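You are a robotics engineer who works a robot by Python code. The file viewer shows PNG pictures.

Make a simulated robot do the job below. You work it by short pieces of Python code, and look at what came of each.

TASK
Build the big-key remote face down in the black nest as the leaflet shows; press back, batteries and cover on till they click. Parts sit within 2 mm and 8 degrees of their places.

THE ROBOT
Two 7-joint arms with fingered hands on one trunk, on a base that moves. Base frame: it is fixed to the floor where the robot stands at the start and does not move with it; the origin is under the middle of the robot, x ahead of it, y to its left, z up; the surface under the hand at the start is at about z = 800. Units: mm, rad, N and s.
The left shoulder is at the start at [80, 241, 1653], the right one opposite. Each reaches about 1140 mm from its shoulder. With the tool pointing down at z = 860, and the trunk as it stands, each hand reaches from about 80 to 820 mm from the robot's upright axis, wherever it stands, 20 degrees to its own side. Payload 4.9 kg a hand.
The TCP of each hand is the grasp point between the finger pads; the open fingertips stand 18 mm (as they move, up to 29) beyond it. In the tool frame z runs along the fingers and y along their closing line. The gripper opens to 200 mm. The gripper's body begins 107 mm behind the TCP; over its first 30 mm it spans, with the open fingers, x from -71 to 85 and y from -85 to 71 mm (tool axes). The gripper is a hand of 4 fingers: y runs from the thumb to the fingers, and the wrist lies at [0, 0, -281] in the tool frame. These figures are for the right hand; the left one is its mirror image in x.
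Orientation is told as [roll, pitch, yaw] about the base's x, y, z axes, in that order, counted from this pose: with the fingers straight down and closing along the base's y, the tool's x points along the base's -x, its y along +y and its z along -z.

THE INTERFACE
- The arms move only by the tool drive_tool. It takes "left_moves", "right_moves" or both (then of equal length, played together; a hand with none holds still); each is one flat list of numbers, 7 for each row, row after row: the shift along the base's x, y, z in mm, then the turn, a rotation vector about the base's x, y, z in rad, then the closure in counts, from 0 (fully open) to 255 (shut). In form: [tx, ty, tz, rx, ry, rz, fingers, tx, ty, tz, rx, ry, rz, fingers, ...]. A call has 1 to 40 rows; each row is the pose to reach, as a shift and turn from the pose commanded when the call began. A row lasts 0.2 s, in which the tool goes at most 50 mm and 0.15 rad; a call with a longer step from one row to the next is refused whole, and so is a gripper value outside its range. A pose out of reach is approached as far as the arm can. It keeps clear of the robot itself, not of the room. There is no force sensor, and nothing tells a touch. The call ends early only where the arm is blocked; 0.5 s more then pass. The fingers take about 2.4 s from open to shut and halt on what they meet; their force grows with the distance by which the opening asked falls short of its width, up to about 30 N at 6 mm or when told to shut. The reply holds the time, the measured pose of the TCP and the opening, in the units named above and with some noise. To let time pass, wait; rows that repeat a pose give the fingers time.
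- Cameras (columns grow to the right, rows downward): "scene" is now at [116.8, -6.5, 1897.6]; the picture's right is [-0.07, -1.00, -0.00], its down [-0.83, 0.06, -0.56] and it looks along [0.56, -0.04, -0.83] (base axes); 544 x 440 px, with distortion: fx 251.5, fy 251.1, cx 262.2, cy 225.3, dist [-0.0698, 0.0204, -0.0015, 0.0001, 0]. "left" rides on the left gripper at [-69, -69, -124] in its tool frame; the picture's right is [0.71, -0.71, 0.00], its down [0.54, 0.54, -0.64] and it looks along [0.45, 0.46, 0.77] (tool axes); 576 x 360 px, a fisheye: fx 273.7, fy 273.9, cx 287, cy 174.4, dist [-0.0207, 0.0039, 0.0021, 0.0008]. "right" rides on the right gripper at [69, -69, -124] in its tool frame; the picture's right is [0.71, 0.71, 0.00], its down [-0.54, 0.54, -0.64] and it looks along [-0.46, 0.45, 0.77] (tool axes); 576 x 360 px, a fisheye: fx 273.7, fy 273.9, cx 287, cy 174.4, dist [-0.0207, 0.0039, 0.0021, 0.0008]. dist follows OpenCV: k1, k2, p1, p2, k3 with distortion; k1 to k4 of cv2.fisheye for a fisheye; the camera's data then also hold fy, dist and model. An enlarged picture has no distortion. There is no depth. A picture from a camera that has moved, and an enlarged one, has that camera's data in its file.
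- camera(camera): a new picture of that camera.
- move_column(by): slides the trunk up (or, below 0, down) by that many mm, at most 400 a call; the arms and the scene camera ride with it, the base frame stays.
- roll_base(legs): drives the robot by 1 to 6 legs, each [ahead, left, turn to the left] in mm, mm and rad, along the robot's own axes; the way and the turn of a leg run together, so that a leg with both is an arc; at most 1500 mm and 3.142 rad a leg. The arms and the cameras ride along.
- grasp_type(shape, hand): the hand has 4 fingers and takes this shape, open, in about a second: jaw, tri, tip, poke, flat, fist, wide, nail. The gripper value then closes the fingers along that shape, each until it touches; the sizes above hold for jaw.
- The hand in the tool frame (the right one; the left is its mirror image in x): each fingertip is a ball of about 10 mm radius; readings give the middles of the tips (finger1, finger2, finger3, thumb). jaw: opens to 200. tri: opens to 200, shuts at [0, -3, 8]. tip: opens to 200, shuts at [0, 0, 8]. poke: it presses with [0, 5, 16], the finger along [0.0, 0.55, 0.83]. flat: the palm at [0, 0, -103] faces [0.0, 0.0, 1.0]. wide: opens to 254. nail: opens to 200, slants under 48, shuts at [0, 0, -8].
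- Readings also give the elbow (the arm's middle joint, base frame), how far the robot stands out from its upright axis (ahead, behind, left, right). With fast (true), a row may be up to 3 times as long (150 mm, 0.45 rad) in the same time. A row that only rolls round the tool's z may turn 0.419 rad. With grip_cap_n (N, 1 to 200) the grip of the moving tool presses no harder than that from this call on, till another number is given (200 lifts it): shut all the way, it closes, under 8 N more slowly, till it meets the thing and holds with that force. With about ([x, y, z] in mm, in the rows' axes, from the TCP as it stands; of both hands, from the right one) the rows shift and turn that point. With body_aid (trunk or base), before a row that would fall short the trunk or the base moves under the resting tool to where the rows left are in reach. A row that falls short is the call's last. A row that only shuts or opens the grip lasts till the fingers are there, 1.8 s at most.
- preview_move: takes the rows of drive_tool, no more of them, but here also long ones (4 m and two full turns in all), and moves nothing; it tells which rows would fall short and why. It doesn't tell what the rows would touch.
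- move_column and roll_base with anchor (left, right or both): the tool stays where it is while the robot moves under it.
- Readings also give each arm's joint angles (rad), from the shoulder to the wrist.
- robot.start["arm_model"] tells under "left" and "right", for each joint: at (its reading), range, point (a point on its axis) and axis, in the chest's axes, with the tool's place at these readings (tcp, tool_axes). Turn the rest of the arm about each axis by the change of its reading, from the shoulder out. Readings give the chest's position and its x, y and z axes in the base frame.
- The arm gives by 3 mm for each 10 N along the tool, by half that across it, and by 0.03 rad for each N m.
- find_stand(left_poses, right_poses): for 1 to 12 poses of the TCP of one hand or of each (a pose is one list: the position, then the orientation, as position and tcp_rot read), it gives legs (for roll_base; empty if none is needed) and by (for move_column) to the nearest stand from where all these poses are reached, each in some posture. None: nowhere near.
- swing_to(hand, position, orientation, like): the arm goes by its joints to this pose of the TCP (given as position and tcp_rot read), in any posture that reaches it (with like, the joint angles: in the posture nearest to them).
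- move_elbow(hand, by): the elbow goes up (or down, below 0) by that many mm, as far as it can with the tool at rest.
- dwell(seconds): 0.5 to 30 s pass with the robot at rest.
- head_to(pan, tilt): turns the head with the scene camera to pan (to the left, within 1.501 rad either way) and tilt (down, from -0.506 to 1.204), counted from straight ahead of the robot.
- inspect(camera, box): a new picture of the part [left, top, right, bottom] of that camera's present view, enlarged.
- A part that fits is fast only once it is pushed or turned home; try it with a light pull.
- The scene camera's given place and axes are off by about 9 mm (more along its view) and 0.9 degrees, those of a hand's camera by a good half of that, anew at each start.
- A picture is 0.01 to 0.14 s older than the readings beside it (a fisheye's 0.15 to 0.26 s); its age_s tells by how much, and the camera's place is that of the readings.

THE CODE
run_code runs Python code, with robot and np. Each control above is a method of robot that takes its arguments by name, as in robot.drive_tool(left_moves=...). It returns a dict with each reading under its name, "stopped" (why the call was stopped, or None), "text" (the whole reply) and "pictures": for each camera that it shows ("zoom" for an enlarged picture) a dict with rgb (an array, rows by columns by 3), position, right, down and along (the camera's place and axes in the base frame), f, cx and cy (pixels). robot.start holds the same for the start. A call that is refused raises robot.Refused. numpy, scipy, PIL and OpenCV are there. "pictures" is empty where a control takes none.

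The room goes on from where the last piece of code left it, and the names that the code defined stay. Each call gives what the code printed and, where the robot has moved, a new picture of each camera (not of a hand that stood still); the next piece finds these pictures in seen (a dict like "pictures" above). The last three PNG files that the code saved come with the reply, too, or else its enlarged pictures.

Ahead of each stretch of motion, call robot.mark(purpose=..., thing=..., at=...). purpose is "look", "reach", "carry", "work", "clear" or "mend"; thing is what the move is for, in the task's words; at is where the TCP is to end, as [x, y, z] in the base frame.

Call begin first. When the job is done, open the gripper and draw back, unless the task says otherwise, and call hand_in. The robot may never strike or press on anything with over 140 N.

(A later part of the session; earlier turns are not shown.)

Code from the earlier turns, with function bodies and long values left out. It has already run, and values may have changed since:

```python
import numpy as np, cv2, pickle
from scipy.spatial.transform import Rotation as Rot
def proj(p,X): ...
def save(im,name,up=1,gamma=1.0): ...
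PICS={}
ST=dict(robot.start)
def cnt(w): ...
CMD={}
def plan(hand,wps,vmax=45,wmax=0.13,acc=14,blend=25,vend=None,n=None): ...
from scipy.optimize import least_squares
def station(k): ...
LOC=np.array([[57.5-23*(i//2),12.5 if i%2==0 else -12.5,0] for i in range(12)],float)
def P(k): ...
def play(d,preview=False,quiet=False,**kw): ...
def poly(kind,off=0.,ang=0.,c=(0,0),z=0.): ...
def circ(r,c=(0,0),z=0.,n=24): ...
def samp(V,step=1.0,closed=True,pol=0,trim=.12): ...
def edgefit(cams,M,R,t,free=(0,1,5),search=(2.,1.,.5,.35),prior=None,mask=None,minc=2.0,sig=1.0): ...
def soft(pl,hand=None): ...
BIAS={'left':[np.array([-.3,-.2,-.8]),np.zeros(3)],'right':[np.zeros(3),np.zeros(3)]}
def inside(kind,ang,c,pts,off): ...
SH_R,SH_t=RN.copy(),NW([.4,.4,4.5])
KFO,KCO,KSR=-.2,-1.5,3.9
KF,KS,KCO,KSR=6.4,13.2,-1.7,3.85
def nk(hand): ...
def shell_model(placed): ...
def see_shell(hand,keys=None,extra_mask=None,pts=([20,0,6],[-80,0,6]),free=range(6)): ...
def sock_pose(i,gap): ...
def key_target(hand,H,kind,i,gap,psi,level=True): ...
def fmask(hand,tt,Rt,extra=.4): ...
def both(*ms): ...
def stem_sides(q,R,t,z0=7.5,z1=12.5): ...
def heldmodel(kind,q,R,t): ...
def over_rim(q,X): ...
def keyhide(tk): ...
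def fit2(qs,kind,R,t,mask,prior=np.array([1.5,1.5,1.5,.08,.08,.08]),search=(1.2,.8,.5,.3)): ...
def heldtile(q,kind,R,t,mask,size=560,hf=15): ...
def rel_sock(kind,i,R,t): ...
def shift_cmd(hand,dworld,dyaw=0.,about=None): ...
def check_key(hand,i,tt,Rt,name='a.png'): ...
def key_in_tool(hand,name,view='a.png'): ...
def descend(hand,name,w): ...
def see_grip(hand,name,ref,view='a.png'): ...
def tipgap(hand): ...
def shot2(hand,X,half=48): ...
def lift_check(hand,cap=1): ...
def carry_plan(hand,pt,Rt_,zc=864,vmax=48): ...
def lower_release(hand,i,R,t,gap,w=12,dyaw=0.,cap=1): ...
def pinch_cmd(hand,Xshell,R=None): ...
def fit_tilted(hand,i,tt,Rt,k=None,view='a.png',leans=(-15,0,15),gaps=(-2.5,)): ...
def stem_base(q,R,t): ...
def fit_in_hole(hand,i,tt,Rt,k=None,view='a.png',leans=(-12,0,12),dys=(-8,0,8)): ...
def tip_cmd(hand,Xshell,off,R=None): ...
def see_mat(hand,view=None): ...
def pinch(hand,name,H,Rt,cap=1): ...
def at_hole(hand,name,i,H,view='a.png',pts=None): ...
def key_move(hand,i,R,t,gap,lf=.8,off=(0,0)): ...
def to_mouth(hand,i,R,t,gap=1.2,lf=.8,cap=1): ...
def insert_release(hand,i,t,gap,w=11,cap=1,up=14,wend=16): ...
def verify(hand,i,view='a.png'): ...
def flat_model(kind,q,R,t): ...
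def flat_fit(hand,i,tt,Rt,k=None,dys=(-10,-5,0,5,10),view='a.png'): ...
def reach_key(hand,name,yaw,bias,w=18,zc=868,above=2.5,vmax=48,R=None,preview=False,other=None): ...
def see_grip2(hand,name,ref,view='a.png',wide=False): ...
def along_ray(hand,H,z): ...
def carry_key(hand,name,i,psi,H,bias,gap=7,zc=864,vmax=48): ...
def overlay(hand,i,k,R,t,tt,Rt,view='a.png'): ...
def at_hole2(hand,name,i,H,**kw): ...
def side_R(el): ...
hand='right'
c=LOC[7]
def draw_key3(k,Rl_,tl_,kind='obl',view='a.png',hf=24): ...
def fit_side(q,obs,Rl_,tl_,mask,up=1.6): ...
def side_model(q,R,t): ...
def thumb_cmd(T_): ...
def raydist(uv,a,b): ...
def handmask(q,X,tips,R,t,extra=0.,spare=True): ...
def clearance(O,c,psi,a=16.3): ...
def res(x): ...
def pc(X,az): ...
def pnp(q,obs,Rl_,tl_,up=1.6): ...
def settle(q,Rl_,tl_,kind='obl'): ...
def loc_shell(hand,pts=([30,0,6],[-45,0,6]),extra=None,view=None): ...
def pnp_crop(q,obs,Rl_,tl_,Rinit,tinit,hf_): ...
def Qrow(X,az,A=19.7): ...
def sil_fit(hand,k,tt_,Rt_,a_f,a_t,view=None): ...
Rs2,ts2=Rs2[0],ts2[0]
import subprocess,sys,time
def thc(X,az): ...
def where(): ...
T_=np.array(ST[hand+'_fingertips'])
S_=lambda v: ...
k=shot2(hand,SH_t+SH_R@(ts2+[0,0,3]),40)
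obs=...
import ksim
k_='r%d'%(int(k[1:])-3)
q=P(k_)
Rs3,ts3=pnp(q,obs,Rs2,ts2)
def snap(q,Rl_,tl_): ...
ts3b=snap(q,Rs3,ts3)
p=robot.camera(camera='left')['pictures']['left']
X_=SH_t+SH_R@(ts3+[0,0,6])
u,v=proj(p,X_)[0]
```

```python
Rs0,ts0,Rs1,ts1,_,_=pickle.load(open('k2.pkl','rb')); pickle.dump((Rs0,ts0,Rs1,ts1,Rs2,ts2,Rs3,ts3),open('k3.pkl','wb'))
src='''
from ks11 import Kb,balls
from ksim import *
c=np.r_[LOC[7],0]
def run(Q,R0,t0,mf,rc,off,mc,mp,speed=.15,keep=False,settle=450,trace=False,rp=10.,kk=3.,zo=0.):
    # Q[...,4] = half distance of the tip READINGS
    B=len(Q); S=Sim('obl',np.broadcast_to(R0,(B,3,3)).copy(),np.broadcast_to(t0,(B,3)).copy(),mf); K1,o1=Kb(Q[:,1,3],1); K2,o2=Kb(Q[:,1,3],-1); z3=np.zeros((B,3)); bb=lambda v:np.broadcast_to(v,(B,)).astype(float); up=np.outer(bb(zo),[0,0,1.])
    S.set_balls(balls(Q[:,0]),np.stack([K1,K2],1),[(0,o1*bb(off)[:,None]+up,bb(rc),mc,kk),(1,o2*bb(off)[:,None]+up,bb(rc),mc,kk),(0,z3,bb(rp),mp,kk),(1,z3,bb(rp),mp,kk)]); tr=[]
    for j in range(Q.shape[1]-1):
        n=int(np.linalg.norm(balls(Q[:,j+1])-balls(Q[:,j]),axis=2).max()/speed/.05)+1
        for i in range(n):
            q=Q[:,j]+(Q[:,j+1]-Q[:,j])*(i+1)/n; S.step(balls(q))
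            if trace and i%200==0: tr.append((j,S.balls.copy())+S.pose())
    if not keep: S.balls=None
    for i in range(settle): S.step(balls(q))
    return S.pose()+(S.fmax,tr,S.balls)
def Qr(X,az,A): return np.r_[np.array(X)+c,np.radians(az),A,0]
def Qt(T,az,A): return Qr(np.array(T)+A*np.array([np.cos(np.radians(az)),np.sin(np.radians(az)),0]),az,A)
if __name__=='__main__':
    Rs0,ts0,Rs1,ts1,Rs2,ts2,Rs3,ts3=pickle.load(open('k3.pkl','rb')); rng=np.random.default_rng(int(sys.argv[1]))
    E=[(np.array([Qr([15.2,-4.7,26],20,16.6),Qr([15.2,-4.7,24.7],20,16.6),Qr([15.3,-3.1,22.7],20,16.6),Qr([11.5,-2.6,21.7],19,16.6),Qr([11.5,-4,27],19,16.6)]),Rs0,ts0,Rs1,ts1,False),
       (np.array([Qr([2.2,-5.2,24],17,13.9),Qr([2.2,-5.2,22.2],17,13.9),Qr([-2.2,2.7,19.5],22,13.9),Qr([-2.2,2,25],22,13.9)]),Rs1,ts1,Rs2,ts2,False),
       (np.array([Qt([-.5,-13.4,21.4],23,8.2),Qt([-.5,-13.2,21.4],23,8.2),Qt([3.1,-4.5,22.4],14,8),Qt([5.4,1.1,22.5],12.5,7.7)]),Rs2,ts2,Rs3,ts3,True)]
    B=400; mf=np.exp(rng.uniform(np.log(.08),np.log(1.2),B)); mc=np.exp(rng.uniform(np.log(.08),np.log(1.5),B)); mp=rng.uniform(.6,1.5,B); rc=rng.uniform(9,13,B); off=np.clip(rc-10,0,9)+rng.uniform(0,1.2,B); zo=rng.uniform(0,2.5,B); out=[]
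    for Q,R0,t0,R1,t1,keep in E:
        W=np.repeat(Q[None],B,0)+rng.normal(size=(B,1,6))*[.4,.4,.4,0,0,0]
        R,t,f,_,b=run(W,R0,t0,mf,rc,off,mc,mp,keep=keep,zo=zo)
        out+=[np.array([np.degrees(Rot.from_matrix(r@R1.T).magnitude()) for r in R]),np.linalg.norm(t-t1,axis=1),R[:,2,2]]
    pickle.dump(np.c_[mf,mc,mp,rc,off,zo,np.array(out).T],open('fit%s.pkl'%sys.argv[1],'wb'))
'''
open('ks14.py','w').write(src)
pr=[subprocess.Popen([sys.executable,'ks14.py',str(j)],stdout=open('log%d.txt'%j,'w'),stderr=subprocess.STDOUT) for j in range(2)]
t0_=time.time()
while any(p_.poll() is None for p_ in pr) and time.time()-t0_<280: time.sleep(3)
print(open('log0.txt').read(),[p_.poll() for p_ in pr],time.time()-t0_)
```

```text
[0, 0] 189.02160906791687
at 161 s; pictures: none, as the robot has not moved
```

```python
D=np.vstack([pickle.load(open('fit%d.pkl'%j,'rb')) for j in range(2)]); e=D[:,6::3]+4*D[:,7::3]
np.set_printoptions(linewidth=200)
print('mf mc mp rc off zo | a deg mm up | b | c')
for nm,s_ in (('all',e.sum(1)),('a',e[:,0]),('b',e[:,1]),('c',e[:,2])):
    print(nm); print(np.round(D[np.argsort(s_)[:9]],2))
```

```text
mf mc mp rc off zo | a deg mm up | b | c
all
[[ 0.12  0.18  1.36  9.99  0.03  0.96 18.7   2.21  0.17 13.46  2.47  0.47 15.26  1.45  0.41]
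 [ 0.26  0.17  1.34 11.59  2.08  0.77  8.26  0.97  0.17 32.96  1.57  0.59 19.86  1.89  0.31]
 [ 0.25  0.15  0.67 11.58  2.62  1.94 17.11  1.51  0.18 32.09  0.71  0.61 15.17  1.43  0.4 ]
 [ 0.12  0.23  0.7  10.33  0.92  0.77 27.64  3.08 -0.05  7.26  3.06  0.48 15.26  1.45  0.41]
 [ 0.15  0.75  0.82 10.49  1.57  1.41 17.8   1.09  0.16 31.65  1.46  0.34 15.26  1.45  0.41]
 [ 0.34  0.13  1.27 12.01  2.27  0.74 12.67  1.53  0.24 33.95  1.61  0.71 16.01  1.4   0.32]
 [ 0.19  0.15  1.1   9.14  0.03  0.12 17.76  1.53  0.17 28.56  2.01  0.32 15.26  1.45  0.41]
 [ 0.23  0.38  0.79 11.78  2.14  1.86 21.33  1.27  0.21 29.81  1.43  0.34 15.15  1.42  0.4 ]
 [ 0.14  0.65  1.01  9.78  0.69  1.1  18.31  1.91  0.17 29.45  1.87  0.43 15.26  1.45  0.41]]
a
[[ 0.15  0.13  1.17 12.37  3.45  1.62  5.47  0.57  0.18 21.13  1.89  0.63 44.77  3.43  0.91]
 [ 0.18  0.1   1.18 12.49  3.63  0.11  6.72  0.77  0.2  16.14  1.36  0.3  45.89  5.06  0.92]
 [ 0.26  0.17  1.34 11.59  2.08  0.77  8.26  0.97  0.17 32.96  1.57  0.59 19.86  1.89  0.31]
 [ 0.16  0.21  0.97 12.23  3.15  0.23 10.85  0.91  0.24 34.45  1.64  0.75 43.82  5.21  0.91]
 [ 0.24  0.14  0.61 11.93  2.95  1.11 13.24  0.34  0.11 35.91  1.97  0.29 43.22  2.74  0.89]
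 [ 0.26  0.09  1.18 12.5   2.82  0.12 11.09  0.91  0.3  31.84  1.3   0.7  45.32  4.34  0.9 ]
 [ 0.12  0.16  0.81 10.79  1.37  0.93 14.28  0.21  0.2  35.05  2.2   0.38 41.54  3.51  0.87]
 [ 0.09  0.42  1.07 10.48  0.83  0.35 13.68  0.42  0.21 70.94  8.27  0.93 42.11  3.81  0.87]
 [ 0.14  0.14  1.09 11.18  2.11  0.41 10.42  1.4   0.16 36.23  2.52  0.27 46.41  3.38  0.92]]
b
[[ 0.21  0.09  1.06 11.75  2.02  0.03 27.82  2.71 -0.09  7.92  1.    0.43 46.59  3.21  0.91]
 [ 0.12  0.23  0.7  10.33  0.92  0.77 27.64  3.08 -0.05  7.26  3.06  0.48 15.26  1.45  0.41]
 [ 0.11  0.18  0.64 12.12  3.08  0.97 27.76  2.55 -0.09  6.9   3.2   0.47 42.17  4.59  0.9 ]
 [ 0.65  0.11  0.71 12.88  3.58  0.08 18.5   1.62  0.38  9.4   2.64  0.54 41.78  2.44  0.87]
 [ 0.72  0.21  1.28 11.12  2.01  0.19 27.84  3.06 -0.08 11.71  2.11  0.49 47.3   2.22  0.89]
 [ 1.    0.25  1.4  12.99  3.71  0.65 32.8   3.06  0.01 11.47  2.4   0.4  44.38  2.19  0.88]
 [ 0.09  0.36  1.18 12.53  3.6   1.13 27.76  2.39 -0.09  6.67  3.73  0.44 41.06  5.22  0.89]
 [ 0.18  0.1   1.18 12.49  3.63  0.11  6.72  0.77  0.2  16.14  1.36  0.3  45.89  5.06  0.92]
 [ 0.24  1.28  1.37 12.9   3.55  1.21 32.68  3.64 -0.05 12.6   2.4   0.59 50.94  5.34  0.93]]
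c
[[ 0.86  0.1   0.84 11.71  2.86  0.35 30.32  2.55 -0.04 35.09  1.91  0.73 12.87  1.13  0.33]
 [ 0.95  0.12  1.47 11.6   1.69  0.48 22.57  3.15 -0.03 33.04  2.06  0.67 12.9   1.16  0.33]
 [ 0.83  0.13  1.34 10.91  1.73  0.24 32.83  3.48 -0.25 26.37  1.84  0.59 12.98  1.2   0.32]
 [ 0.36  0.1   1.5  12.52  3.51  1.89 27.76  2.46 -0.05 32.98  2.04  0.45 14.13  1.02  0.33]
 [ 0.86  0.08  0.99 12.47  2.73  1.39 28.18  2.47 -0.05 26.26  1.77  0.66 14.06  1.26  0.34]
 [ 0.22  0.29  0.72 11.64  1.84  1.88 17.32  1.5   0.17 66.37  5.71  0.93 14.34  1.32  0.4 ]
 [ 0.74  0.1   1.38 11.64  2.3   0.56 28.23  2.53 -0.05 33.15  1.89  0.58 14.38  1.31  0.36]
 [ 0.25  0.29  1.03 11.83  1.92  1.52 27.79  2.21 -0.09 36.19  1.9   0.28 14.37  1.33  0.4 ]
 [ 0.16  0.24  0.71 10.43  1.29  0.4  23.69  1.6   0.55 35.18  2.23  0.78 14.41  1.33  0.4 ]]
at 161 s; pictures: none, as the robot has not moved
```

```python
src=open('ks14.py').read()
src=src.replace("mc=np.exp(rng.uniform(np.log(.08),np.log(1.5),B)); mp=rng.uniform(.6,1.5,B); rc=rng.uniform(9,13,B); off=np.clip(rc-10,0,9)+rng.uniform(0,1.2,B); zo=rng.uniform(0,2.5,B)","mc=rng.uniform(.5,1.,B); mp=rng.uniform(.5,2,B); rc=rng.uniform(8,10,B); off=rng.uniform(1,3,B); zo=rng.uniform(-2,2,B); rp=rng.uniform(9,11.5,B)")
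src=src.replace("R,t,f,_,b=run(W,R0,t0,mf,rc,off,mc,mp,keep=keep,zo=zo)","W[:,:,2]+=zo[:,None]; R,t,f,_,b=run(W,R0,t0,mf,rc,off,mc,mp,keep=keep,zo=3.,rp=rp,kk=1.5)").replace("np.c_[mf,mc,mp,rc,off,zo,","np.c_[mf,rp,mp,rc,off,zo,")
open('ks15.py','w').write(src)
def bg(cmds,tmax=285):
    global pr
    pr=[subprocess.Popen([sys.executable]+[str(x) for x in c_],stdout=open('log%d.txt'%j,'w'),stderr=subprocess.STDOUT) for j,c_ in enumerate(cmds)]; wait(tmax)
def wait(tmax=285,tail=1500):
    t0_=time.time()
    while any(p_.poll() is None for p_ in pr) and time.time()-t0_<tmax: time.sleep(2)
    for j,p_ in enumerate(pr): print(j,p_.poll(),open('log%d.txt'%j).read()[-tail:])
bg([['ks15.py',0],['ks15.py',1]])
D=np.vstack([pickle.load(open('fit%d.pkl'%j,'rb')) for j in range(2)]); e=D[:,6::3]+4*D[:,7::3]
print('mf rp mp rc off dz | a deg mm up | b | c')
for nm,s_ in (('all',e.sum(1)),('a',e[:,0]),('b',e[:,1]),('c',e[:,2])):
    print(nm); print(np.round(D[np.argsort(s_)[:7]],2))
```

```text
0 0 
1 0 
mf rp mp rc off dz | a deg mm up | b | c
all
[[ 0.14  9.81  0.56  9.45  2.18 -0.35 22.99  1.96  0.08  7.48  2.54  0.41 15.26  1.45  0.41]
 [ 0.09 10.12  0.52  9.21  2.47 -0.63  4.68  0.54  0.26  6.65  2.97  0.51 40.48  1.28  0.81]
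 [ 0.23  9.77  0.7   8.4   1.64  0.07 20.09  1.52  0.13 28.26  1.03  0.34 15.26  1.45  0.41]
 [ 0.25  9.68  1.47  8.52  1.64 -0.52 17.36  1.45  0.17 30.53  1.51  0.55 15.26  1.45  0.41]
 [ 0.12  9.45  0.67  8.67  1.98 -0.77 27.6   2.62 -0.05  7.78  3.69  0.41 15.26  1.45  0.41]
 [ 0.15 10.61  1.67  8.2   2.32  1.01 18.32  2.09  0.17 28.7   1.53  0.62 15.26  1.45  0.41]
 [ 0.08 10.76  0.55  8.31  2.07 -0.43  3.22  0.99  0.26 15.7   2.61  0.26 43.35  1.64  0.84]]
a
[[ 0.09 10.12  0.52  9.21  2.47 -0.63  4.68  0.54  0.26  6.65  2.97  0.51 40.48  1.28  0.81]
 [ 0.08 10.76  0.55  8.31  2.07 -0.43  3.22  0.99  0.26 15.7   2.61  0.26 43.35  1.64  0.84]
 [ 0.12 11.16  0.52  9.42  1.21 -0.89 10.24  0.19  0.21 70.81  7.35  0.93 41.65  5.9   0.88]
 [ 0.13 11.5   0.56  9.72  2.83 -1.1  10.4   0.19  0.21 27.73  2.38  0.55 40.77  6.45  0.88]
 [ 0.12 10.74  0.5   8.03  2.44 -0.39 10.46  0.19  0.21 21.48  2.7   0.42 36.59  1.49  0.8 ]
 [ 0.09  9.38  0.53  8.32  2.35 -1.91 12.08  0.85  0.17  3.94  2.93  0.41 39.41  3.7   0.86]
 [ 0.09  9.48  1.02  9.07  2.11 -1.84 14.53  0.3   0.2  70.62  7.59  0.93 40.7   2.85  0.82]]
b
[[ 0.09  9.38  0.53  8.32  2.35 -1.91 12.08  0.85  0.17  3.94  2.93  0.41 39.41  3.7   0.86]
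 [ 0.14  9.81  0.56  9.45  2.18 -0.35 22.99  1.96  0.08  7.48  2.54  0.41 15.26  1.45  0.41]
 [ 0.09 10.12  0.52  9.21  2.47 -0.63  4.68  0.54  0.26  6.65  2.97  0.51 40.48  1.28  0.81]
 [ 0.11 10.15  0.57  9.56  2.6  -0.45 28.76  2.28 -0.1  13.19  1.94  0.57 41.74  1.68  0.84]
 [ 0.12  9.45  0.67  8.67  1.98 -0.77 27.6   2.62 -0.05  7.78  3.69  0.41 15.26  1.45  0.41]
 [ 0.3   9.62  1.23  8.55  1.16 -1.48 28.39  2.35 -0.1  14.32  2.07  0.39 44.87  2.    0.86]
 [ 0.1   9.2   1.86  8.42  1.2  -1.93 33.35  3.97  0.01  6.9   4.49  0.47 25.79  0.6   0.68]]
c
[[ 0.23  9.62  0.79  9.33  2.1  -0.12 21.01  1.64  0.12 38.15  2.    0.29 14.99  1.42  0.42]
 [ 0.27  9.13  0.58  9.05  2.   -0.92 27.42  2.67 -0.05 34.12  2.21  0.28 15.15  1.43  0.41]
 [ 0.95  9.7   1.59  9.17  2.14  0.23 19.47  2.65  0.06 32.88  2.87  0.45 15.19  1.44  0.41]
 [ 0.17 11.23  1.13  8.6   1.94  0.96 17.72  1.66  0.17 33.3   1.58  0.59 15.26  1.45  0.41]
 [ 0.19 10.47  1.53  9.92  1.58  0.97 27.48  2.73 -0.05 33.99  2.08  0.29 15.26  1.45  0.41]
 [ 0.19  9.33  1.35  8.65  2.36  0.18 27.91  2.52 -0.05 36.75  1.94  0.27 15.26  1.45  0.41]
 [ 0.19 10.43  0.53  8.02  1.71  1.36 27.69  2.69 -0.05 35.49  1.81  0.3  15.26  1.45  0.41]]
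at 161 s; pictures: none, as the robot has not moved
```

```python
src='''
from ks14 import *
import os
Rk,tk=pickle.load(open('k3.pkl','rb'))[6:8]; S=Sim('obl',[Rk],[tk],.25)
for i in range(800): S.step()
R0,t0=[v[0] for v in S.pose()]; X=t0+(S.P+S.com)@R0.T
def path(p):
    T=p[:12].reshape(4,3); T=np.vstack([T[0]+[0,0,2],T,T[-1]+[0,-2.5,2.5]]); return np.array([Qt(t,90,40) for t in T])
def ok(W):
    s=np.linspace(0,1,6)[:,None]; b=balls(W)[:,1]
    for a,e in zip(b,b[1:]):
        p=a+(e-a)*s
        if not((np.hypot(np.hypot(p[:,0]+23,p[:,1]),np.maximum(0,p[:,2]-19))>13).all()&(np.hypot(np.maximum(0,26.5-np.abs(p[:,1])),np.maximum(0,p[:,2]-8.5))>10.5).all()&(p[:,2]>15).all()): return False
    return np.linalg.norm(X-b[0],axis=1).min()>10.3
def evaluate(PP,n,rng,noise=1.,trace=False):
    W=np.repeat(np.array([path(p) for p in PP]),n,0); B=len(W); W=W+noise*rng.normal(size=(B,1,6))*[.7,.7,.7,0,0,0]; rc=rng.uniform(8.5,12,B)
    R,t,f,tr,b=run(W,R0,t0,np.exp(rng.uniform(np.log(.07),np.log(.4),B)),rc,np.maximum(rc-10,0)+1,rng.uniform(.15,.8,B),rng.uniform(.45,1.3,B),speed=.2,settle=450,rp=rng.uniform(9.4,10.6,B),kk=1.5,trace=trace)
    up=R[:,2,2]; s=np.where(up>.93,1,np.where(up>.6,.2+.5*(up-.6),np.where(up<-.5,-1,.2*up)))-.1*np.maximum(0,f-3)
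    return s.reshape(-1,n).mean(1),up.reshape(-1,n),t.reshape(-1,n,3)-c,R.reshape(-1,n,3,3),tr
if __name__=='__main__':
    mode=sys.argv[1]; rng=np.random.default_rng(len(mode)); print(np.round(t0-c,1),np.round(R0.T,2).tolist())
    M0={'a':[1,-12,19.5, 1,-8,18.5, 1,-4,19, 1,0,19.5],'bb':[-4,-12,20, -3,-7,19.5, -2,-2,21, 0,2,21.5]}
    if os.path.exists('cem3_%s.pkl'%mode): m,C=pickle.load(open('cem3_%s.pkl'%mode,'rb'))
    else: m=np.array(M0[mode],float); C=np.diag(np.array([3,1.5,1.2]*4)**2.)
    for it in range(int(sys.argv[2])):
        PP=[]
        while len(PP)<70:
            p=rng.multivariate_normal(m,C)
            if ok(path(p)): PP.append(p)
        PP=np.array(PP); s,up,t,R,_=evaluate(PP,3,rng); j=np.argsort(-s)[:16]; E=PP[j]; C=.55*C+.42*((E-m).T@(E-m))/len(E); m=E.mean(0); g=up>.9
        print(it,round(s.mean(),2),round(s[j].mean(),2),'up',round((up>.93).mean(),2),round(g.mean(),2),'down',round((up<-.5).mean(),2),np.round(m,1).tolist(),np.round(np.median(t[g],0),1) if g.any() else '',flush=True); pickle.dump((m,C),open('cem3_%s.pkl'%mode,'wb'))
'''
open('ks16.py','w').write(src); bg([['ks16.py','a',7],['ks16.py','bb',7]])
```

```text
0 None [-3.3  8.4  5.6] [[0.57, 0.32, 0.76], [-0.82, 0.11, 0.57], [0.1, -0.94, 0.32]]
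0 0.15 0.27 up 0.0 0.01 down 0.01 [1.5, -11.8, 19.7, -0.2, -7.9, 18.8, 2.2, -4.3, 18.9, -0.9, 1.5, 19.6] [-5.1 10.3  1.9]
1 0.22 0.37 up 0.04 0.04 down 0.0 [2.0, -11.6, 19.8, -1.1, -8.3, 19.2, 3.6, -4.1, 19.1, -1.1, 2.2, 20.0] [-8.2 11.1  2.6]

1 None [-3.3  8.4  5.6] [[0.57, 0.32, 0.76], [-0.82, 0.11, 0.57], [0.1, -0.94, 0.32]]
0 0.21 0.4 up 0.04 0.07 down 0.0 [-2.4, -12.1, 20.1, -3.0, -6.9, 19.7, -1.6, -2.9, 21.6, -0.3, 2.1, 21.3] [-0.7  9.7  1.3]
1 0.26 0.45 up 0.05 0.1 down 0.0 [-3.9, -12.6, 19.9, -4.6, -7.0, 19.6, -1.7, -2.6, 22.1, 0.3, 2.8, 22.0] [-0.2  8.8  2. ]
at 161 s; pictures: none, as the robot has not moved
```

```python
wait(290)
```

```text
0 None [-3.3  8.4  5.6] [[0.57, 0.32, 0.76], [-0.82, 0.11, 0.57], [0.1, -0.94, 0.32]]
0 0.15 0.27 up 0.0 0.01 down 0.01 [1.5, -11.8, 19.7, -0.2, -7.9, 18.8, 2.2, -4.3, 18.9, -0.9, 1.5, 19.6] [-5.1 10.3  1.9]
1 0.22 0.37 up 0.04 0.04 down 0.0 [2.0, -11.6, 19.8, -1.1, -8.3, 19.2, 3.6, -4.1, 19.1, -1.1, 2.2, 20.0] [-8.2 11.1  2.6]
2 0.21 0.35 up 0.02 0.03 down 0.0 [1.9, -11.9, 19.7, -1.6, -7.7, 19.3, 4.5, -4.4, 18.7, -0.6, 2.6, 19.7] [-7.4 11.4  2.3]
3 0.2 0.35 up 0.02 0.03 down 0.0 [1.7, -12.2, 19.6, -0.7, -7.5, 18.7, 4.6, -4.4, 18.5, -1.2, 2.4, 19.7] [-10.9  12.8   2.5]
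4 0.29 0.51 up 0.09 0.1 down 0.0 [0.1, -12.5, 19.9, -1.6, -8.1, 18.8, 6.0, -4.4, 18.7, -1.1, 2.1, 20.3] [-8.1 10.2  2.4]

1 None [-3.3  8.4  5.6] [[0.57, 0.32, 0.76], [-0.82, 0.11, 0.57], [0.1, -0.94, 0.32]]
0 0.21 0.4 up 0.04 0.07 down 0.0 [-2.4, -12.1, 20.1, -3.0, -6.9, 19.7, -1.6, -2.9, 21.6, -0.3, 2.1, 21.3] [-0.7  9.7  1.3]
1 0.26 0.45 up 0.05 0.1 down 0.0 [-3.9, -12.6, 19.9, -4.6, -7.0, 19.6, -1.7, -2.6, 22.1, 0.3, 2.8, 22.0] [-0.2  8.8  2. ]
2 0.3 0.58 up 0.11 0.16 down 0.0 [-2.3, -12.6, 19.9, -5.8, -6.8, 19.6, -1.4, -3.0, 22.3, 0.4, 3.2, 22.2] [0.6 8.4 2.2]
3 0.38 0.71 up 0.19 0.29 down 0.01 [-2.0, -12.6, 19.9, -6.9, -6.7, 19.7, -0.3, -3.6, 22.5, 0.5, 3.8, 22.5] [0.9 9.9 2.2]
4 0.49 0.83 up 0.34 0.41 down 0.0 [-1.4, -12.7, 19.8, -7.4, -7.1, 19.4, -1.3, -3.4, 22.9, 0.7, 4.1, 22.5] [0.4 9.8 2.2]
5 0.58 0.92 up 0.46 0.52 down 0.0 [-1.4, -12.8, 20.1, -6.5, -6.6, 19.4, -0.4, -3.2, 23.0, 0.1, 4.4, 22.4] [1.4 9.5 2.2]
at 161 s; pictures: none, as the robot has not moved
```

```python
wait(290,700)
```

```text
0 0  [2.0, -11.6, 19.8, -1.1, -8.3, 19.2, 3.6, -4.1, 19.1, -1.1, 2.2, 20.0] [-8.2 11.1  2.6]
2 0.21 0.35 up 0.02 0.03 down 0.0 [1.9, -11.9, 19.7, -1.6, -7.7, 19.3, 4.5, -4.4, 18.7, -0.6, 2.6, 19.7] [-7.4 11.4  2.3]
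3 0.2 0.35 up 0.02 0.03 down 0.0 [1.7, -12.2, 19.6, -0.7, -7.5, 18.7, 4.6, -4.4, 18.5, -1.2, 2.4, 19.7] [-10.9  12.8   2.5]
4 0.29 0.51 up 0.09 0.1 down 0.0 [0.1, -12.5, 19.9, -1.6, -8.1, 18.8, 6.0, -4.4, 18.7, -1.1, 2.1, 20.3] [-8.1 10.2  2.4]
5 0.28 0.5 up 0.09 0.1 down 0.0 [-0.7, -12.6, 20.0, -0.6, -8.2, 18.7, 6.9, -4.5, 18.7, -1.0, 2.1, 20.8] [-9.8 12.1  2.5]
6 0.34 0.66 up 0.16 0.18 down 0.0 [-0.9, -12.6, 19.9, -1.1, -8.2, 19.0, 7.5, -4.5, 18.8, -0.8, 2.1, 21.2] [-8.8 11.8  2.5]

1 0 1 down 0.0 [-3.9, -12.6, 19.9, -4.6, -7.0, 19.6, -1.7, -2.6, 22.1, 0.3, 2.8, 22.0] [-0.2  8.8  2. ]
2 0.3 0.58 up 0.11 0.16 down 0.0 [-2.3, -12.6, 19.9, -5.8, -6.8, 19.6, -1.4, -3.0, 22.3, 0.4, 3.2, 22.2] [0.6 8.4 2.2]
3 0.38 0.71 up 0.19 0.29 down 0.01 [-2.0, -12.6, 19.9, -6.9, -6.7, 19.7, -0.3, -3.6, 22.5, 0.5, 3.8, 22.5] [0.9 9.9 2.2]
4 0.49 0.83 up 0.34 0.41 down 0.0 [-1.4, -12.7, 19.8, -7.4, -7.1, 19.4, -1.3, -3.4, 22.9, 0.7, 4.1, 22.5] [0.4 9.8 2.2]
5 0.58 0.92 up 0.46 0.52 down 0.0 [-1.4, -12.8, 20.1, -6.5, -6.6, 19.4, -0.4, -3.2, 23.0, 0.1, 4.4, 22.4] [1.4 9.5 2.2]
6 0.58 0.93 up 0.46 0.54 down 0.0 [-1.6, -12.8, 20.1, -7.5, -6.3, 19.3, -0.9, -3.1, 23.0, 0.0, 4.4, 22.8] [0.5 9.8 2.2]
at 161 s; pictures: none, as the robot has not moved
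```

```python
BIAS[hand][0]=np.array([-1.5,4.5,-1.2]); p0,Rc,g=CMD[hand]; w=24
p1,R1,_=pc((-1,3,32),95)
robot.mark(purpose='mend',thing='orange key',at=[float(x) for x in p1])
pl=soft(plan(hand,[(p0+[0,0,12],None,255),(p1+[0,0,1],R1,cnt(w)),(p1,None,cnt(w))],vmax=14,wmax=.14,acc=5,blend=3))
print(play({hand:pl},preview=True)[:200]); play({hand:pl},grip_cap_n=200); print(len(pl),ST['right_fingertips'])
tt,Rt=loc_shell(hand,view='b.png')
k=shot2(hand,SH_t+SH_R@(ts3+[0,0,3]),40); draw_key3(k,Rs3,ts3)
```

```text
every row is in reach
right fingertips at the last pose, as now bent (base frame): [[734.0, 172.0, 861.0], [872.0, 184.0, 846.0], [1013.0, 180.0, 862.0], [873.0, 169.0, 846.0]]
right t 163.8 pos [872.4 175.5 853.3] err [-0.63  0.55 -1.64] rpy [-0.23  0.06  1.95] rerr [-0.23  0.05  0.18] w 22.8 q [0.01, 0.419, -1.122, 1.442, 0.372, -1.628, -0.504] chestz 1551.6
  tips [[142.4, 0.1, -10.7], [-0.4, 21.7, 7.9], [-145.5, -0.6, -12.5], [-1.2, -20.5, 8.4]]
16 [[142.4, 0.1, -10.7], [-0.4, 21.7, 7.9], [-145.5, -0.6, -12.5], [-1.2, -20.5, 8.4]]
shell seen off by [-2.03  1.94  0.15] [-0.11  0.16  0.61] {'n': 468, 'med': 0.032, 'inl': 0.96}
bias [-0.09  2.72 -1.8 ] [-0.1  -0.15 -0.43]
at 164 s; pictures: scene, right, b.png, a.png
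```

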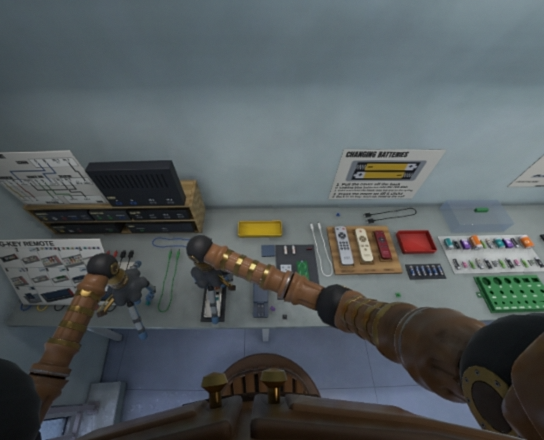

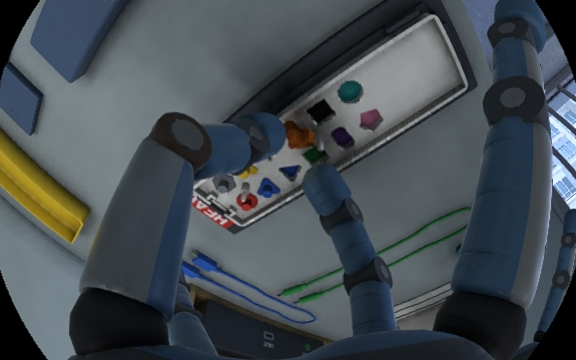

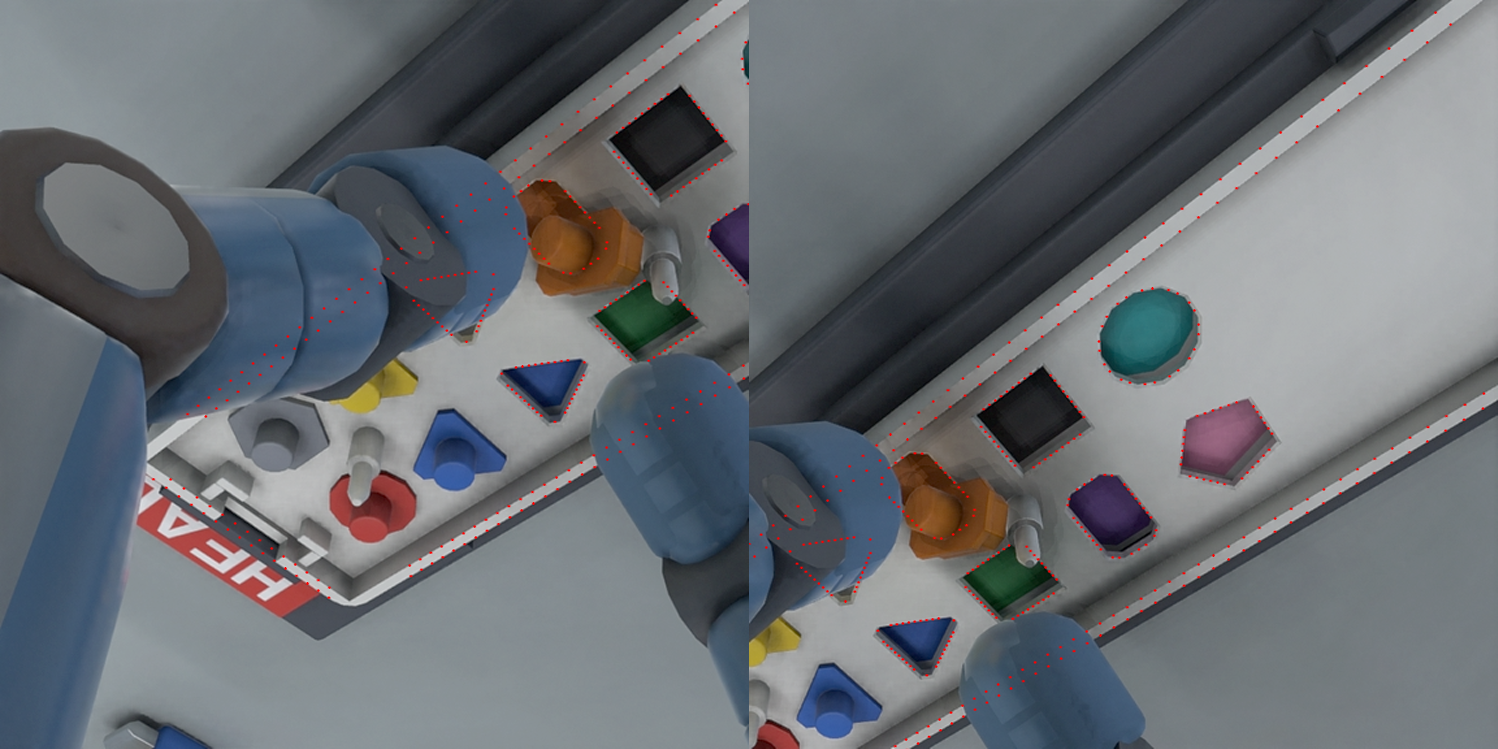

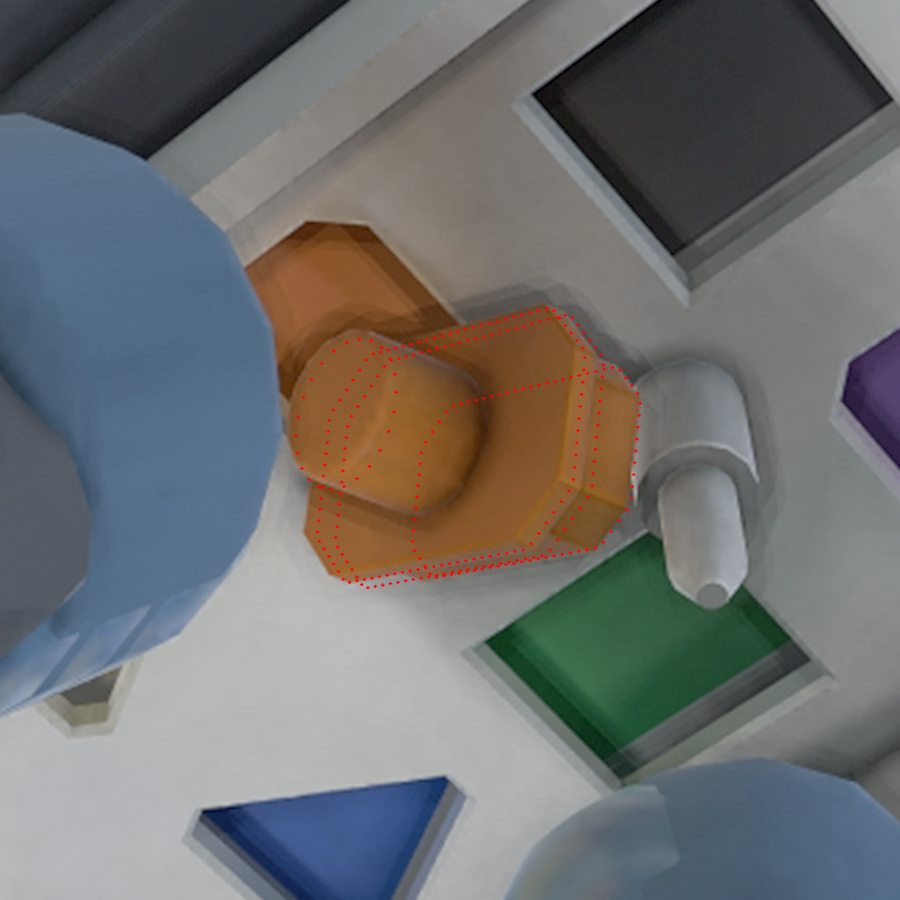

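```python
def vis_model(q,R,t,kind='obl'):
    o=R.T@(q['position']-t); F=samp(poly(kind,KFO,z=6.3),.4); ok=np.ones(len(F),bool)
    for z in np.linspace(6.5,13.2,8):
        c_=o+(F[:,:3]-o)*((z-o[2])/(F[:,2]-o[2]))[:,None]; ok&=np.hypot(c_[:,0],c_[:,1])>4.6
    out=[F[ok],samp(circ(KSR+.1,z=13.2,n=28),.25,trim=0)]
    C=samp(poly(kind,KCO,z=.8),.4); n=np.cross(C[:,3:6],[0,0,1.]); v=o-C[:,:3]; v/=np.linalg.norm(v,axis=1)[:,None]; c_=o+(C[:,:3]-o)*((5-o[2])/(C[:,2]-o[2]))[:,None]
    out.append(C[((n*v).sum(1)>.1)&~inside(kind,0,(0,0),c_,.3)]); return np.vstack(out)
def track(k,tt,Rt,Rl_,tl_,starts=None,view='a.png',prior=np.array([1,1,1,.3,.3,.3])):
    q=P(k); fm_=fmask(hand,tt,Rt,-.5); m=lambda q,X:fm_(q,X)&(((X-SH_t)@SH_R)[:,2]>2.4); res=[]
    for Ra_,ta_ in (starts or [(Rl_,tl_)]):
        R,t=SH_R@Ra_,SH_t+SH_R@ta_
        try:
            for sr in ((1.2,.8),(.5,.3)): R,t,inf=edgefit([q],vis_model(q,R,t),R,t,free=range(6),search=sr,prior=prior,mask=m,minc=.8)
            res.append((inf['n']*inf['inl'],SH_R.T@R,SH_R.T@(t-SH_t),inf))
        except Exception as e: pass
    _,R,t,inf=max(res,key=lambda r:r[0]); S=ksim.Sim('obl',[R],[t],.3); X=S.P@R.T+S.x[0]
    T_=np.array(ST[hand+'_fingertips']); th=SH_R.T@(tt+Rt@T_[3]-SH_t); fi=SH_R.T@(tt+Rt@T_[1]-SH_t)
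    print(inf,'t',np.round(t-LOC[7],1),'stem',np.round(R[:,2],2),'long',np.round(R[:,1],2),'env',round(S.env(X)[0].min(),2),'thumb',np.round(th-c,1),round(np.linalg.norm(X-th,axis=1).min(),1),'finger',np.round(fi-c,1),round(np.linalg.norm(X-fi,axis=1).min(),1))
    draw_key3(k,R,t,view=view); return R,t
Rs4,ts4=track(k,tt,Rt,Rs3,ts3)
```

```text
{'n': 172, 'med': 0.091, 'inl': 0.71} t [-5.3  6.9  9.9] stem [ 0.24 -0.93  0.29] long [-0.84 -0.05  0.54] env 2.49 thumb [  3.  -19.6  31. ] 21.2 finger [-1.2 22.4 31.5] 21.6
at 164 s; pictures: a.png
```

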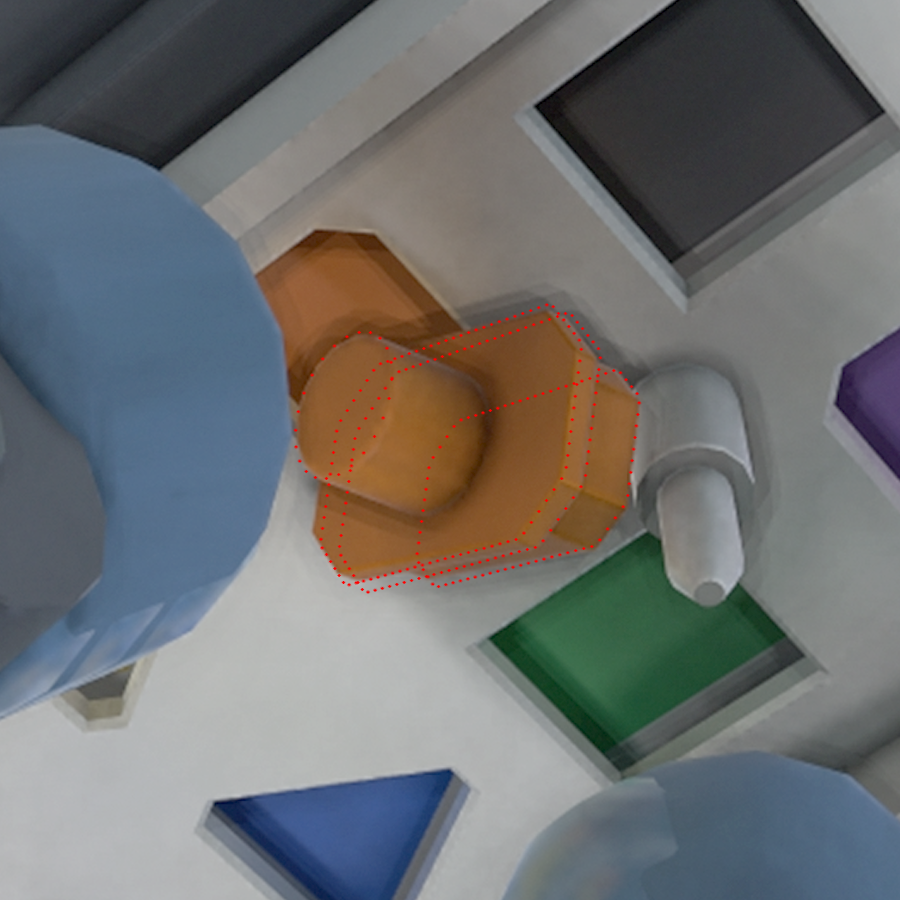

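```python
def uncrop(k,Rl_,tl_,pts,hf=24):
    q=P(k); R=SH_R@Rl_; t=SH_t+SH_R@tl_; uv=proj(q,t+R@[0,0,6])[0]; h_=hf*q['f']/((t-q['position'])@q['along']); s=900/(2*h_)
    return [(X,(np.array(u)-449.5)/s+uv) for X,u in pts]
o2=uncrop(k,Rs4,ts4,[((-6.35,7.11,6.3),(548,312)),((-3.46,10,6.3),(577,350)),((3.46,10,6.3),(560,482)),((6.35,7.11,6.3),(522,540)),((6.35,-7.11,6.3),(345,575)),((3.46,-10,6.3),(314,533)),((2.84,8.5,.8),(625,508)),((4.85,6.5,.8),(595,547)),((-2.84,8.5,.8),(640,400)),((0,0,13.2),(346,407))])
o1=[(X,(np.array(u)+.5)/1.6-.5) for X,u in obs]
def res(x):
    R=SH_R@Rot.from_rotvec(x[3:6]).as_matrix()@Rs3; t=SH_t+SH_R@(ts3+x[:3]); out=[]
    for q,o in ((P(k_),o1),(P(k),o2)):
        for X,u in o: X=np.array(X,float); X[:2]*=x[6]; out.append(proj(q,t+R@X)[0]-u)
    return np.concatenate(out)
r=least_squares(res,np.r_[np.zeros(6),1],loss='soft_l1',f_scale=2); print(np.round(r.fun,0),r.x)
Rs4=Rot.from_rotvec(r.x[3:6]).as_matrix()@Rs3; ts4=ts3+r.x[:3]; print(np.round(ts4-LOC[7],1),np.round(Rs4.T,2))
for mu_ in (.1,.2,.4,.8):
    S=ksim.Sim('obl',[Rs4],[ts4],mu_); X=S.P@Rs4.T+S.x[0]; e0=S.env(X)[0].min()
    for j in range(1200): S.step()
    R2,t2=S.pose(); print(mu_,round(e0,2),np.round(t2[0]-LOC[7],1),np.round(R2[0].T,2).tolist())
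```

```text
[ 1. -0.  4. 10.  2. -4. -6.  3. -2.  0. -1.  3.  2.  1.  2. -3.  1. -0. -3.  0.  1. -3.  3.  1.  4. -0. -0.  2.  0.  0.  3. -1. -1. -3. -1. -2. -3. -1.  1.  1.] [ 0.26 -0.09 -0.41  0.02  0.01 -0.01  1.01]
[-3.6  8.9  4.9] [[ 0.52  0.42  0.75]
 [-0.82  0.    0.57]
 [ 0.24 -0.91  0.35]]
0.1 -0.6 [-10.8   5.4  10.3] [[-0.06, -0.32, 0.94], [-0.98, 0.17, -0.0], [-0.16, -0.93, -0.33]]
0.2 -0.6 [-12.7   5.8  10.3] [[-0.03, -0.33, 0.94], [-1.0, 0.08, -0.0], [-0.07, -0.94, -0.33]]
0.4 -0.6 [-9.9  5.4 10.3] [[0.0, -0.33, 0.94], [-1.0, 0.01, 0.0], [-0.01, -0.94, -0.33]]
0.8 -0.6 [-2.8  7.4  7.6] [[0.69, 0.06, 0.72], [-0.72, -0.0, 0.69], [0.04, -1.0, 0.04]]
at 164 s; pictures: none, as the robot has not moved
```

```python
S=ksim.Sim('obl',[Rs4],[ts4],.3); PK=S.P+S.com
def res(x):
    R=Rot.from_rotvec(x[3:]/10).as_matrix()@Rs4; t=ts4+x[:3]; return np.r_[x,30*np.minimum(0,S.env(t+PK@R.T)[0])]
r=least_squares(res,np.zeros(6),diff_step=None,x_scale=1.); Rs5=Rot.from_rotvec(r.x[3:]/10).as_matrix()@Rs4; ts5=ts4+r.x[:3]; print(r.x)
X=ts5+PK@Rs5.T; d_,n_=S.env(X); print(np.c_[X-c,PK,d_,n_][d_<.12].round(1))
for mu_ in (.1,.2,.4,.8):
    S=ksim.Sim('obl',[Rs5],[ts5],mu_)
    for j in range(1200): S.step()
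    R2,t2=S.pose(); print(mu_,np.round(t2[0]-LOC[7],1),np.round(R2[0].T,2).tolist())
pickle.dump((Rs5,ts5),open('k5.pkl','wb'))
src='''
from ks14 import *
def pinchrun(Q,R0,t0,mf,mp,rp,F,isq,speed=.15,flat_from=None,trace=False,kk=1.5,rel=None):
    B=len(Q); S=Sim('obl',np.broadcast_to(R0,(B,3,3)).copy(),np.broadcast_to(t0,(B,3)).copy(),mf); K1,o1=Kb(Q[:,1,3],1); K2,o2=Kb(Q[:,1,3],-1); z3=np.zeros((B,3))
    S.set_balls(balls(Q[:,0]),np.stack([K1,K2],1),[(0,z3,rp,mp,kk),(1,z3,rp,mp,kk)]); da=np.zeros(B); tr=[]
    for j in range(Q.shape[1]-1):
        n=int(np.linalg.norm(balls(Q[:,j+1])-balls(Q[:,j]),axis=2).max()/speed/.05)+1
        if j==isq: n=1300
        if j==flat_from: S.flat=True
        for i in range(n):
            q=Q[:,j]+(Q[:,j+1]-Q[:,j])*(i+1)/n
            if j>=isq:
                q[:,4]-=da; f=np.einsum('bnij,bnj->bni',S.K,balls(q)-S.balls); o=np.c_[np.cos(q[:,3]),np.sin(q[:,3]),0*da]; fs=.5*((f[:,1]-f[:,0])*o).sum(1)
                da+=np.where(q[:,4]>9,np.clip((F-fs)*.02,-.004,.008),0)
            S.step(balls(q))
        tr.append((S.balls.copy(),)+tuple(v.copy() for v in S.pose()))
    return S,tr
if __name__=='__main__':
    R0,t0=pickle.load(open('k5.pkl','rb')); rng=np.random.default_rng(int(sys.argv[1])); out=[]
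    for it in range(int(sys.argv[2])):
        B=300; p=np.c_[rng.uniform(-5,0,B),rng.uniform(1,10,B),rng.uniform(12.2,14,B),rng.uniform(-10,35,B),rng.uniform(-1.5,0.3,B)]; p[:,4]=np.minimum(p[:,4],0); p[:,2]-=p[:,4]
        q=np.c_[p[:,:3]+c,np.radians(p[:,3]),np.full(B,23.),p[:,4]]; Q=np.stack([q+[0,0,.5,0,0,0],q,q,q+[0,0,10,0,0,0]],1)
        mf=np.exp(rng.uniform(np.log(.08),np.log(.4),B)); mp=rng.uniform(.45,1.2,B); rp=rng.uniform(9.5,10.5,B); F=rng.choice([1.,2.],B)
        S,tr=pinchrun(Q,R0,t0,mf,mp,rp,F,1); R,t=S.pose(); b=balls(q); dp=np.hypot(b[...,0]+23,b[...,1]).min(1)
        out.append(np.c_[p,mf,mp,F,dp,S.x[:,2],R[:,2,2],np.linalg.norm(S.balls[:,0]-S.balls[:,1],axis=1)]); pickle.dump(np.vstack(out),open('pin%s.pkl'%sys.argv[1],'wb'))
'''
open('ks17.py','w').write(src); bg([['ks17.py',0,3],['ks17.py',1,3]],250)
```

```text
[-0.28 -0.02  0.58 -0.18  0.07 -0.16]
[[ -5.6   7.2   2.2  -4.   -0.6   0.    0.1   0.5  -0.5   0.7]
 [ -6.3   6.1   2.2  -4.8   0.    0.8  -0.    0.   -0.    1. ]
 [ -5.4   6.1   1.6  -4.8  -1.1   0.8   0.1   1.   -0.    0. ]
 [  4.1   8.7   2.1   1.7  -8.5   0.8  -0.   -0.5  -0.5   0.7]
 [  5.7   4.3   1.9   0.5 -10.    5.   -0.   -0.7  -0.    0.7]
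 [  5.5   2.7   1.7  -0.5 -10.    6.3  -0.   -1.   -0.    0. ]]
0.1 [-3.9  8.7  5.7] [[0.53, 0.34, 0.77], [-0.82, -0.01, 0.57], [0.2, -0.94, 0.28]]
0.2 [-4.   8.5  5.9] [[0.53, 0.33, 0.78], [-0.82, -0.04, 0.57], [0.22, -0.94, 0.25]]
0.4 [-4.   8.6  5.7] [[0.52, 0.36, 0.78], [-0.83, -0.03, 0.56], [0.22, -0.93, 0.28]]
0.8 [-4.   8.6  5.7] [[0.52, 0.35, 0.78], [-0.83, -0.03, 0.56], [0.22, -0.93, 0.28]]
0 0 
1 0
at 164 s; pictures: none, as the robot has not moved
```

```python
D=np.vstack([pickle.load(open('pin%d.pkl'%j,'rb')) for j in range(2)]); held=D[:,9]>13; print(held.mean(),len(D))
def tab(D,held,a,b,ea,eb):
    print('rows',a,ea,'cols',b,eb)
    for i in range(len(ea)-1): print(ea[i],[round(float(held[(D[:,a]>=ea[i])&(D[:,a]<ea[i+1])&(D[:,b]>=eb[j])&(D[:,b]<eb[j+1])].mean()),2) for j in range(len(eb)-1)])
tab(D,held,1,3,np.arange(1,11,1),np.arange(-10,36,7.5))
g=(D[:,1]>3)&(D[:,1]<7); tab(D[g],held[g],2,6,[12,13,13.7,14.4,16],[.45,.6,.8,1.2]); tab(D[g],held[g],0,7,[-5,-3.5,-2,0],[0,1.5,3]); tab(D[g],held[g],4,7,[-1.5,-1,-.5,.1],[0,1.5,3])
print(np.percentile(D[held,10],[5,25,50,75,95]),np.percentile(D[held,11],[5,25,50,75,95]))
```

```text
0.38 1800
rows 1 [ 1  2  3  4  5  6  7  8  9 10] cols 3 [-10.   -2.5   5.   12.5  20.   27.5  35. ]
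1 [0.5, 0.49, 0.21, 0.3, 0.29, 0.5]
2 [0.49, 0.23, 0.26, 0.24, 0.56, 0.53]
3 [0.33, 0.17, 0.32, 0.44, 0.41, 0.67]
4 [0.22, 0.27, 0.35, 0.36, 0.55, 0.76]
5 [0.34, 0.52, 0.2, 0.39, 0.57, 0.85]
6 [0.26, 0.3, 0.24, 0.47, 0.43, 0.74]
7 [0.33, 0.31, 0.21, 0.31, 0.48, 0.77]
8 [0.26, 0.15, 0.09, 0.24, 0.4, 0.58]
9 [0.16, 0.17, 0.17, 0.25, 0.39, 0.47]
rows 2 [12, 13, 13.7, 14.4, 16] cols 6 [0.45, 0.6, 0.8, 1.2]
12 [0.32, 0.41, 0.63]
13 [0.12, 0.33, 0.62]
13.7 [0.09, 0.31, 0.66]
14.4 [0.0, 0.09, 0.48]
rows 0 [-5, -3.5, -2, 0] cols 7 [0, 1.5, 3]
-5 [0.58, 0.66]
-3.5 [0.44, 0.57]
-2 [0.21, 0.29]
rows 4 [-1.5, -1, -0.5, 0.1] cols 7 [0, 1.5, 3]
-1.5 [0.3, 0.42]
-1 [0.35, 0.54]
-0.5 [0.45, 0.48]
[0.14 0.25 0.29 0.36 0.54] [26.44 27.89 29.25 33.83 36.17]
at 164 s; pictures: none, as the robot has not moved
```

```python
long_=held&(D[:,11]>33); tab(D,long_,1,3,np.arange(1,11,1.5),np.arange(-10,36,7.5)); tab(D,long_,0,6,[-5,-3.5,-2,0],[.45,.6,.8,1.2])
src=open('ks17.py').read().replace("rng.uniform(-5,0,B),rng.uniform(1,10,B),rng.uniform(12.2,14,B),rng.uniform(-10,35,B),rng.uniform(-1.5,0.3,B)]; p[:,4]=np.minimum(p[:,4],0); p[:,2]-=p[:,4]","rng.uniform(-8,-2,B),rng.uniform(0,9,B),rng.uniform(12.2,12.8,B),rng.uniform(-35,70,B),np.zeros(B)]")
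open('ks18.py','w').write(src); bg([['ks18.py',2,4],['ks18.py',3,4]],280)
D=np.vstack([pickle.load(open('pin%d.pkl'%j,'rb')) for j in (2,3)]); D=D[D[:,8]>13.2]; held=D[:,9]>13; long_=held&(D[:,11]>33)
for h_ in (held,long_): tab(D,h_,1,3,np.arange(0,10,1.5),np.arange(-35,71,15)); tab(D,h_,0,3,np.arange(-8,-1,1.5),np.arange(-35,71,15))
```

```text
rows 1 [ 1.   2.5  4.   5.5  7.   8.5 10. ] cols 3 [-10.   -2.5   5.   12.5  20.   27.5  35. ]
1.0 [0.08, 0.07, 0.19, 0.28, 0.21, 0.02]
2.5 [0.02, 0.03, 0.28, 0.26, 0.18, 0.02]
4.0 [0.07, 0.24, 0.21, 0.18, 0.04, 0.0]
5.5 [0.22, 0.33, 0.13, 0.06, 0.0, 0.0]
7.0 [0.2, 0.22, 0.06, 0.0, 0.0, 0.0]
8.5 [0.16, 0.04, 0.0, 0.0, 0.0, 0.0]
rows 0 [-5, -3.5, -2, 0] cols 6 [0.45, 0.6, 0.8, 1.2]
-5 [0.02, 0.07, 0.35]
-3.5 [0.0, 0.03, 0.24]
-2 [0.0, 0.01, 0.01]
0 0 
1 0 
rows 1 [0.  1.5 3.  4.5 6.  7.5 9. ] cols 3 [-35 -20  -5  10  25  40  55  70]
0.0 [0.92, 0.79, 0.71, 0.44, 0.59, 0.96, 0.97]
1.5 [0.97, 0.85, 0.58, 0.6, 0.9, 1.0, 0.95]
3.0 [1.0, 0.83, 0.56, 0.59, 0.87, 0.95, 0.89]
4.5 [1.0, 0.73, 0.6, 0.47, 0.98, 0.93, 0.93]
6.0 [0.98, 0.75, 0.56, 0.46, 0.92, 1.0, 1.0]
7.5 [0.71, 0.47, 0.5, 0.48, 0.81, 0.96, 0.94]
rows 0 [-8.  -6.5 -5.  -3.5 -2. ] cols 3 [-35 -20  -5  10  25  40  55  70]
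-8.0 [0.94, 0.73, 0.51, 0.4, 0.84, 0.97, 1.0]
-6.5 [0.96, 0.82, 0.69, 0.59, 0.78, 0.98, 0.98]
-5.0 [0.88, 0.81, 0.74, 0.65, 0.87, 0.99, 0.96]
-3.5 [0.44, 0.57, 0.4, 0.41, 0.87, 0.92, 0.84]
rows 1 [0.  1.5 3.  4.5 6.  7.5 9. ] cols 3 [-35 -20  -5  10  25  40  55  70]
0.0 [0.69, 0.56, 0.46, 0.22, 0.09, 0.0, 0.01]
1.5 [0.77, 0.65, 0.4, 0.48, 0.05, 0.0, 0.04]
3.0 [0.84, 0.59, 0.53, 0.48, 0.0, 0.0, 0.05]
4.5 [0.66, 0.57, 0.57, 0.14, 0.0, 0.0, 0.0]
6.0 [0.65, 0.62, 0.52, 0.07, 0.0, 0.0, 0.0]
7.5 [0.26, 0.37, 0.41, 0.02, 0.0, 0.0, 0.0]
rows 0 [-8.  -6.5 -5.  -3.5 -2. ] cols 3 [-35 -20  -5  10  25  40  55  70]
-8.0 [0.6, 0.46, 0.34, 0.19, 0.0, 0.0, 0.0]
-6.5 [0.67, 0.63, 0.6, 0.32, 0.05, 0.0, 0.0]
-5.0 [0.62, 0.74, 0.67, 0.29, 0.03, 0.0, 0.04]
-3.5 [0.22, 0.36, 0.28, 0.17, 0.02, 0.0, 0.02]
at 164 s; pictures: none, as the robot has not moved
```

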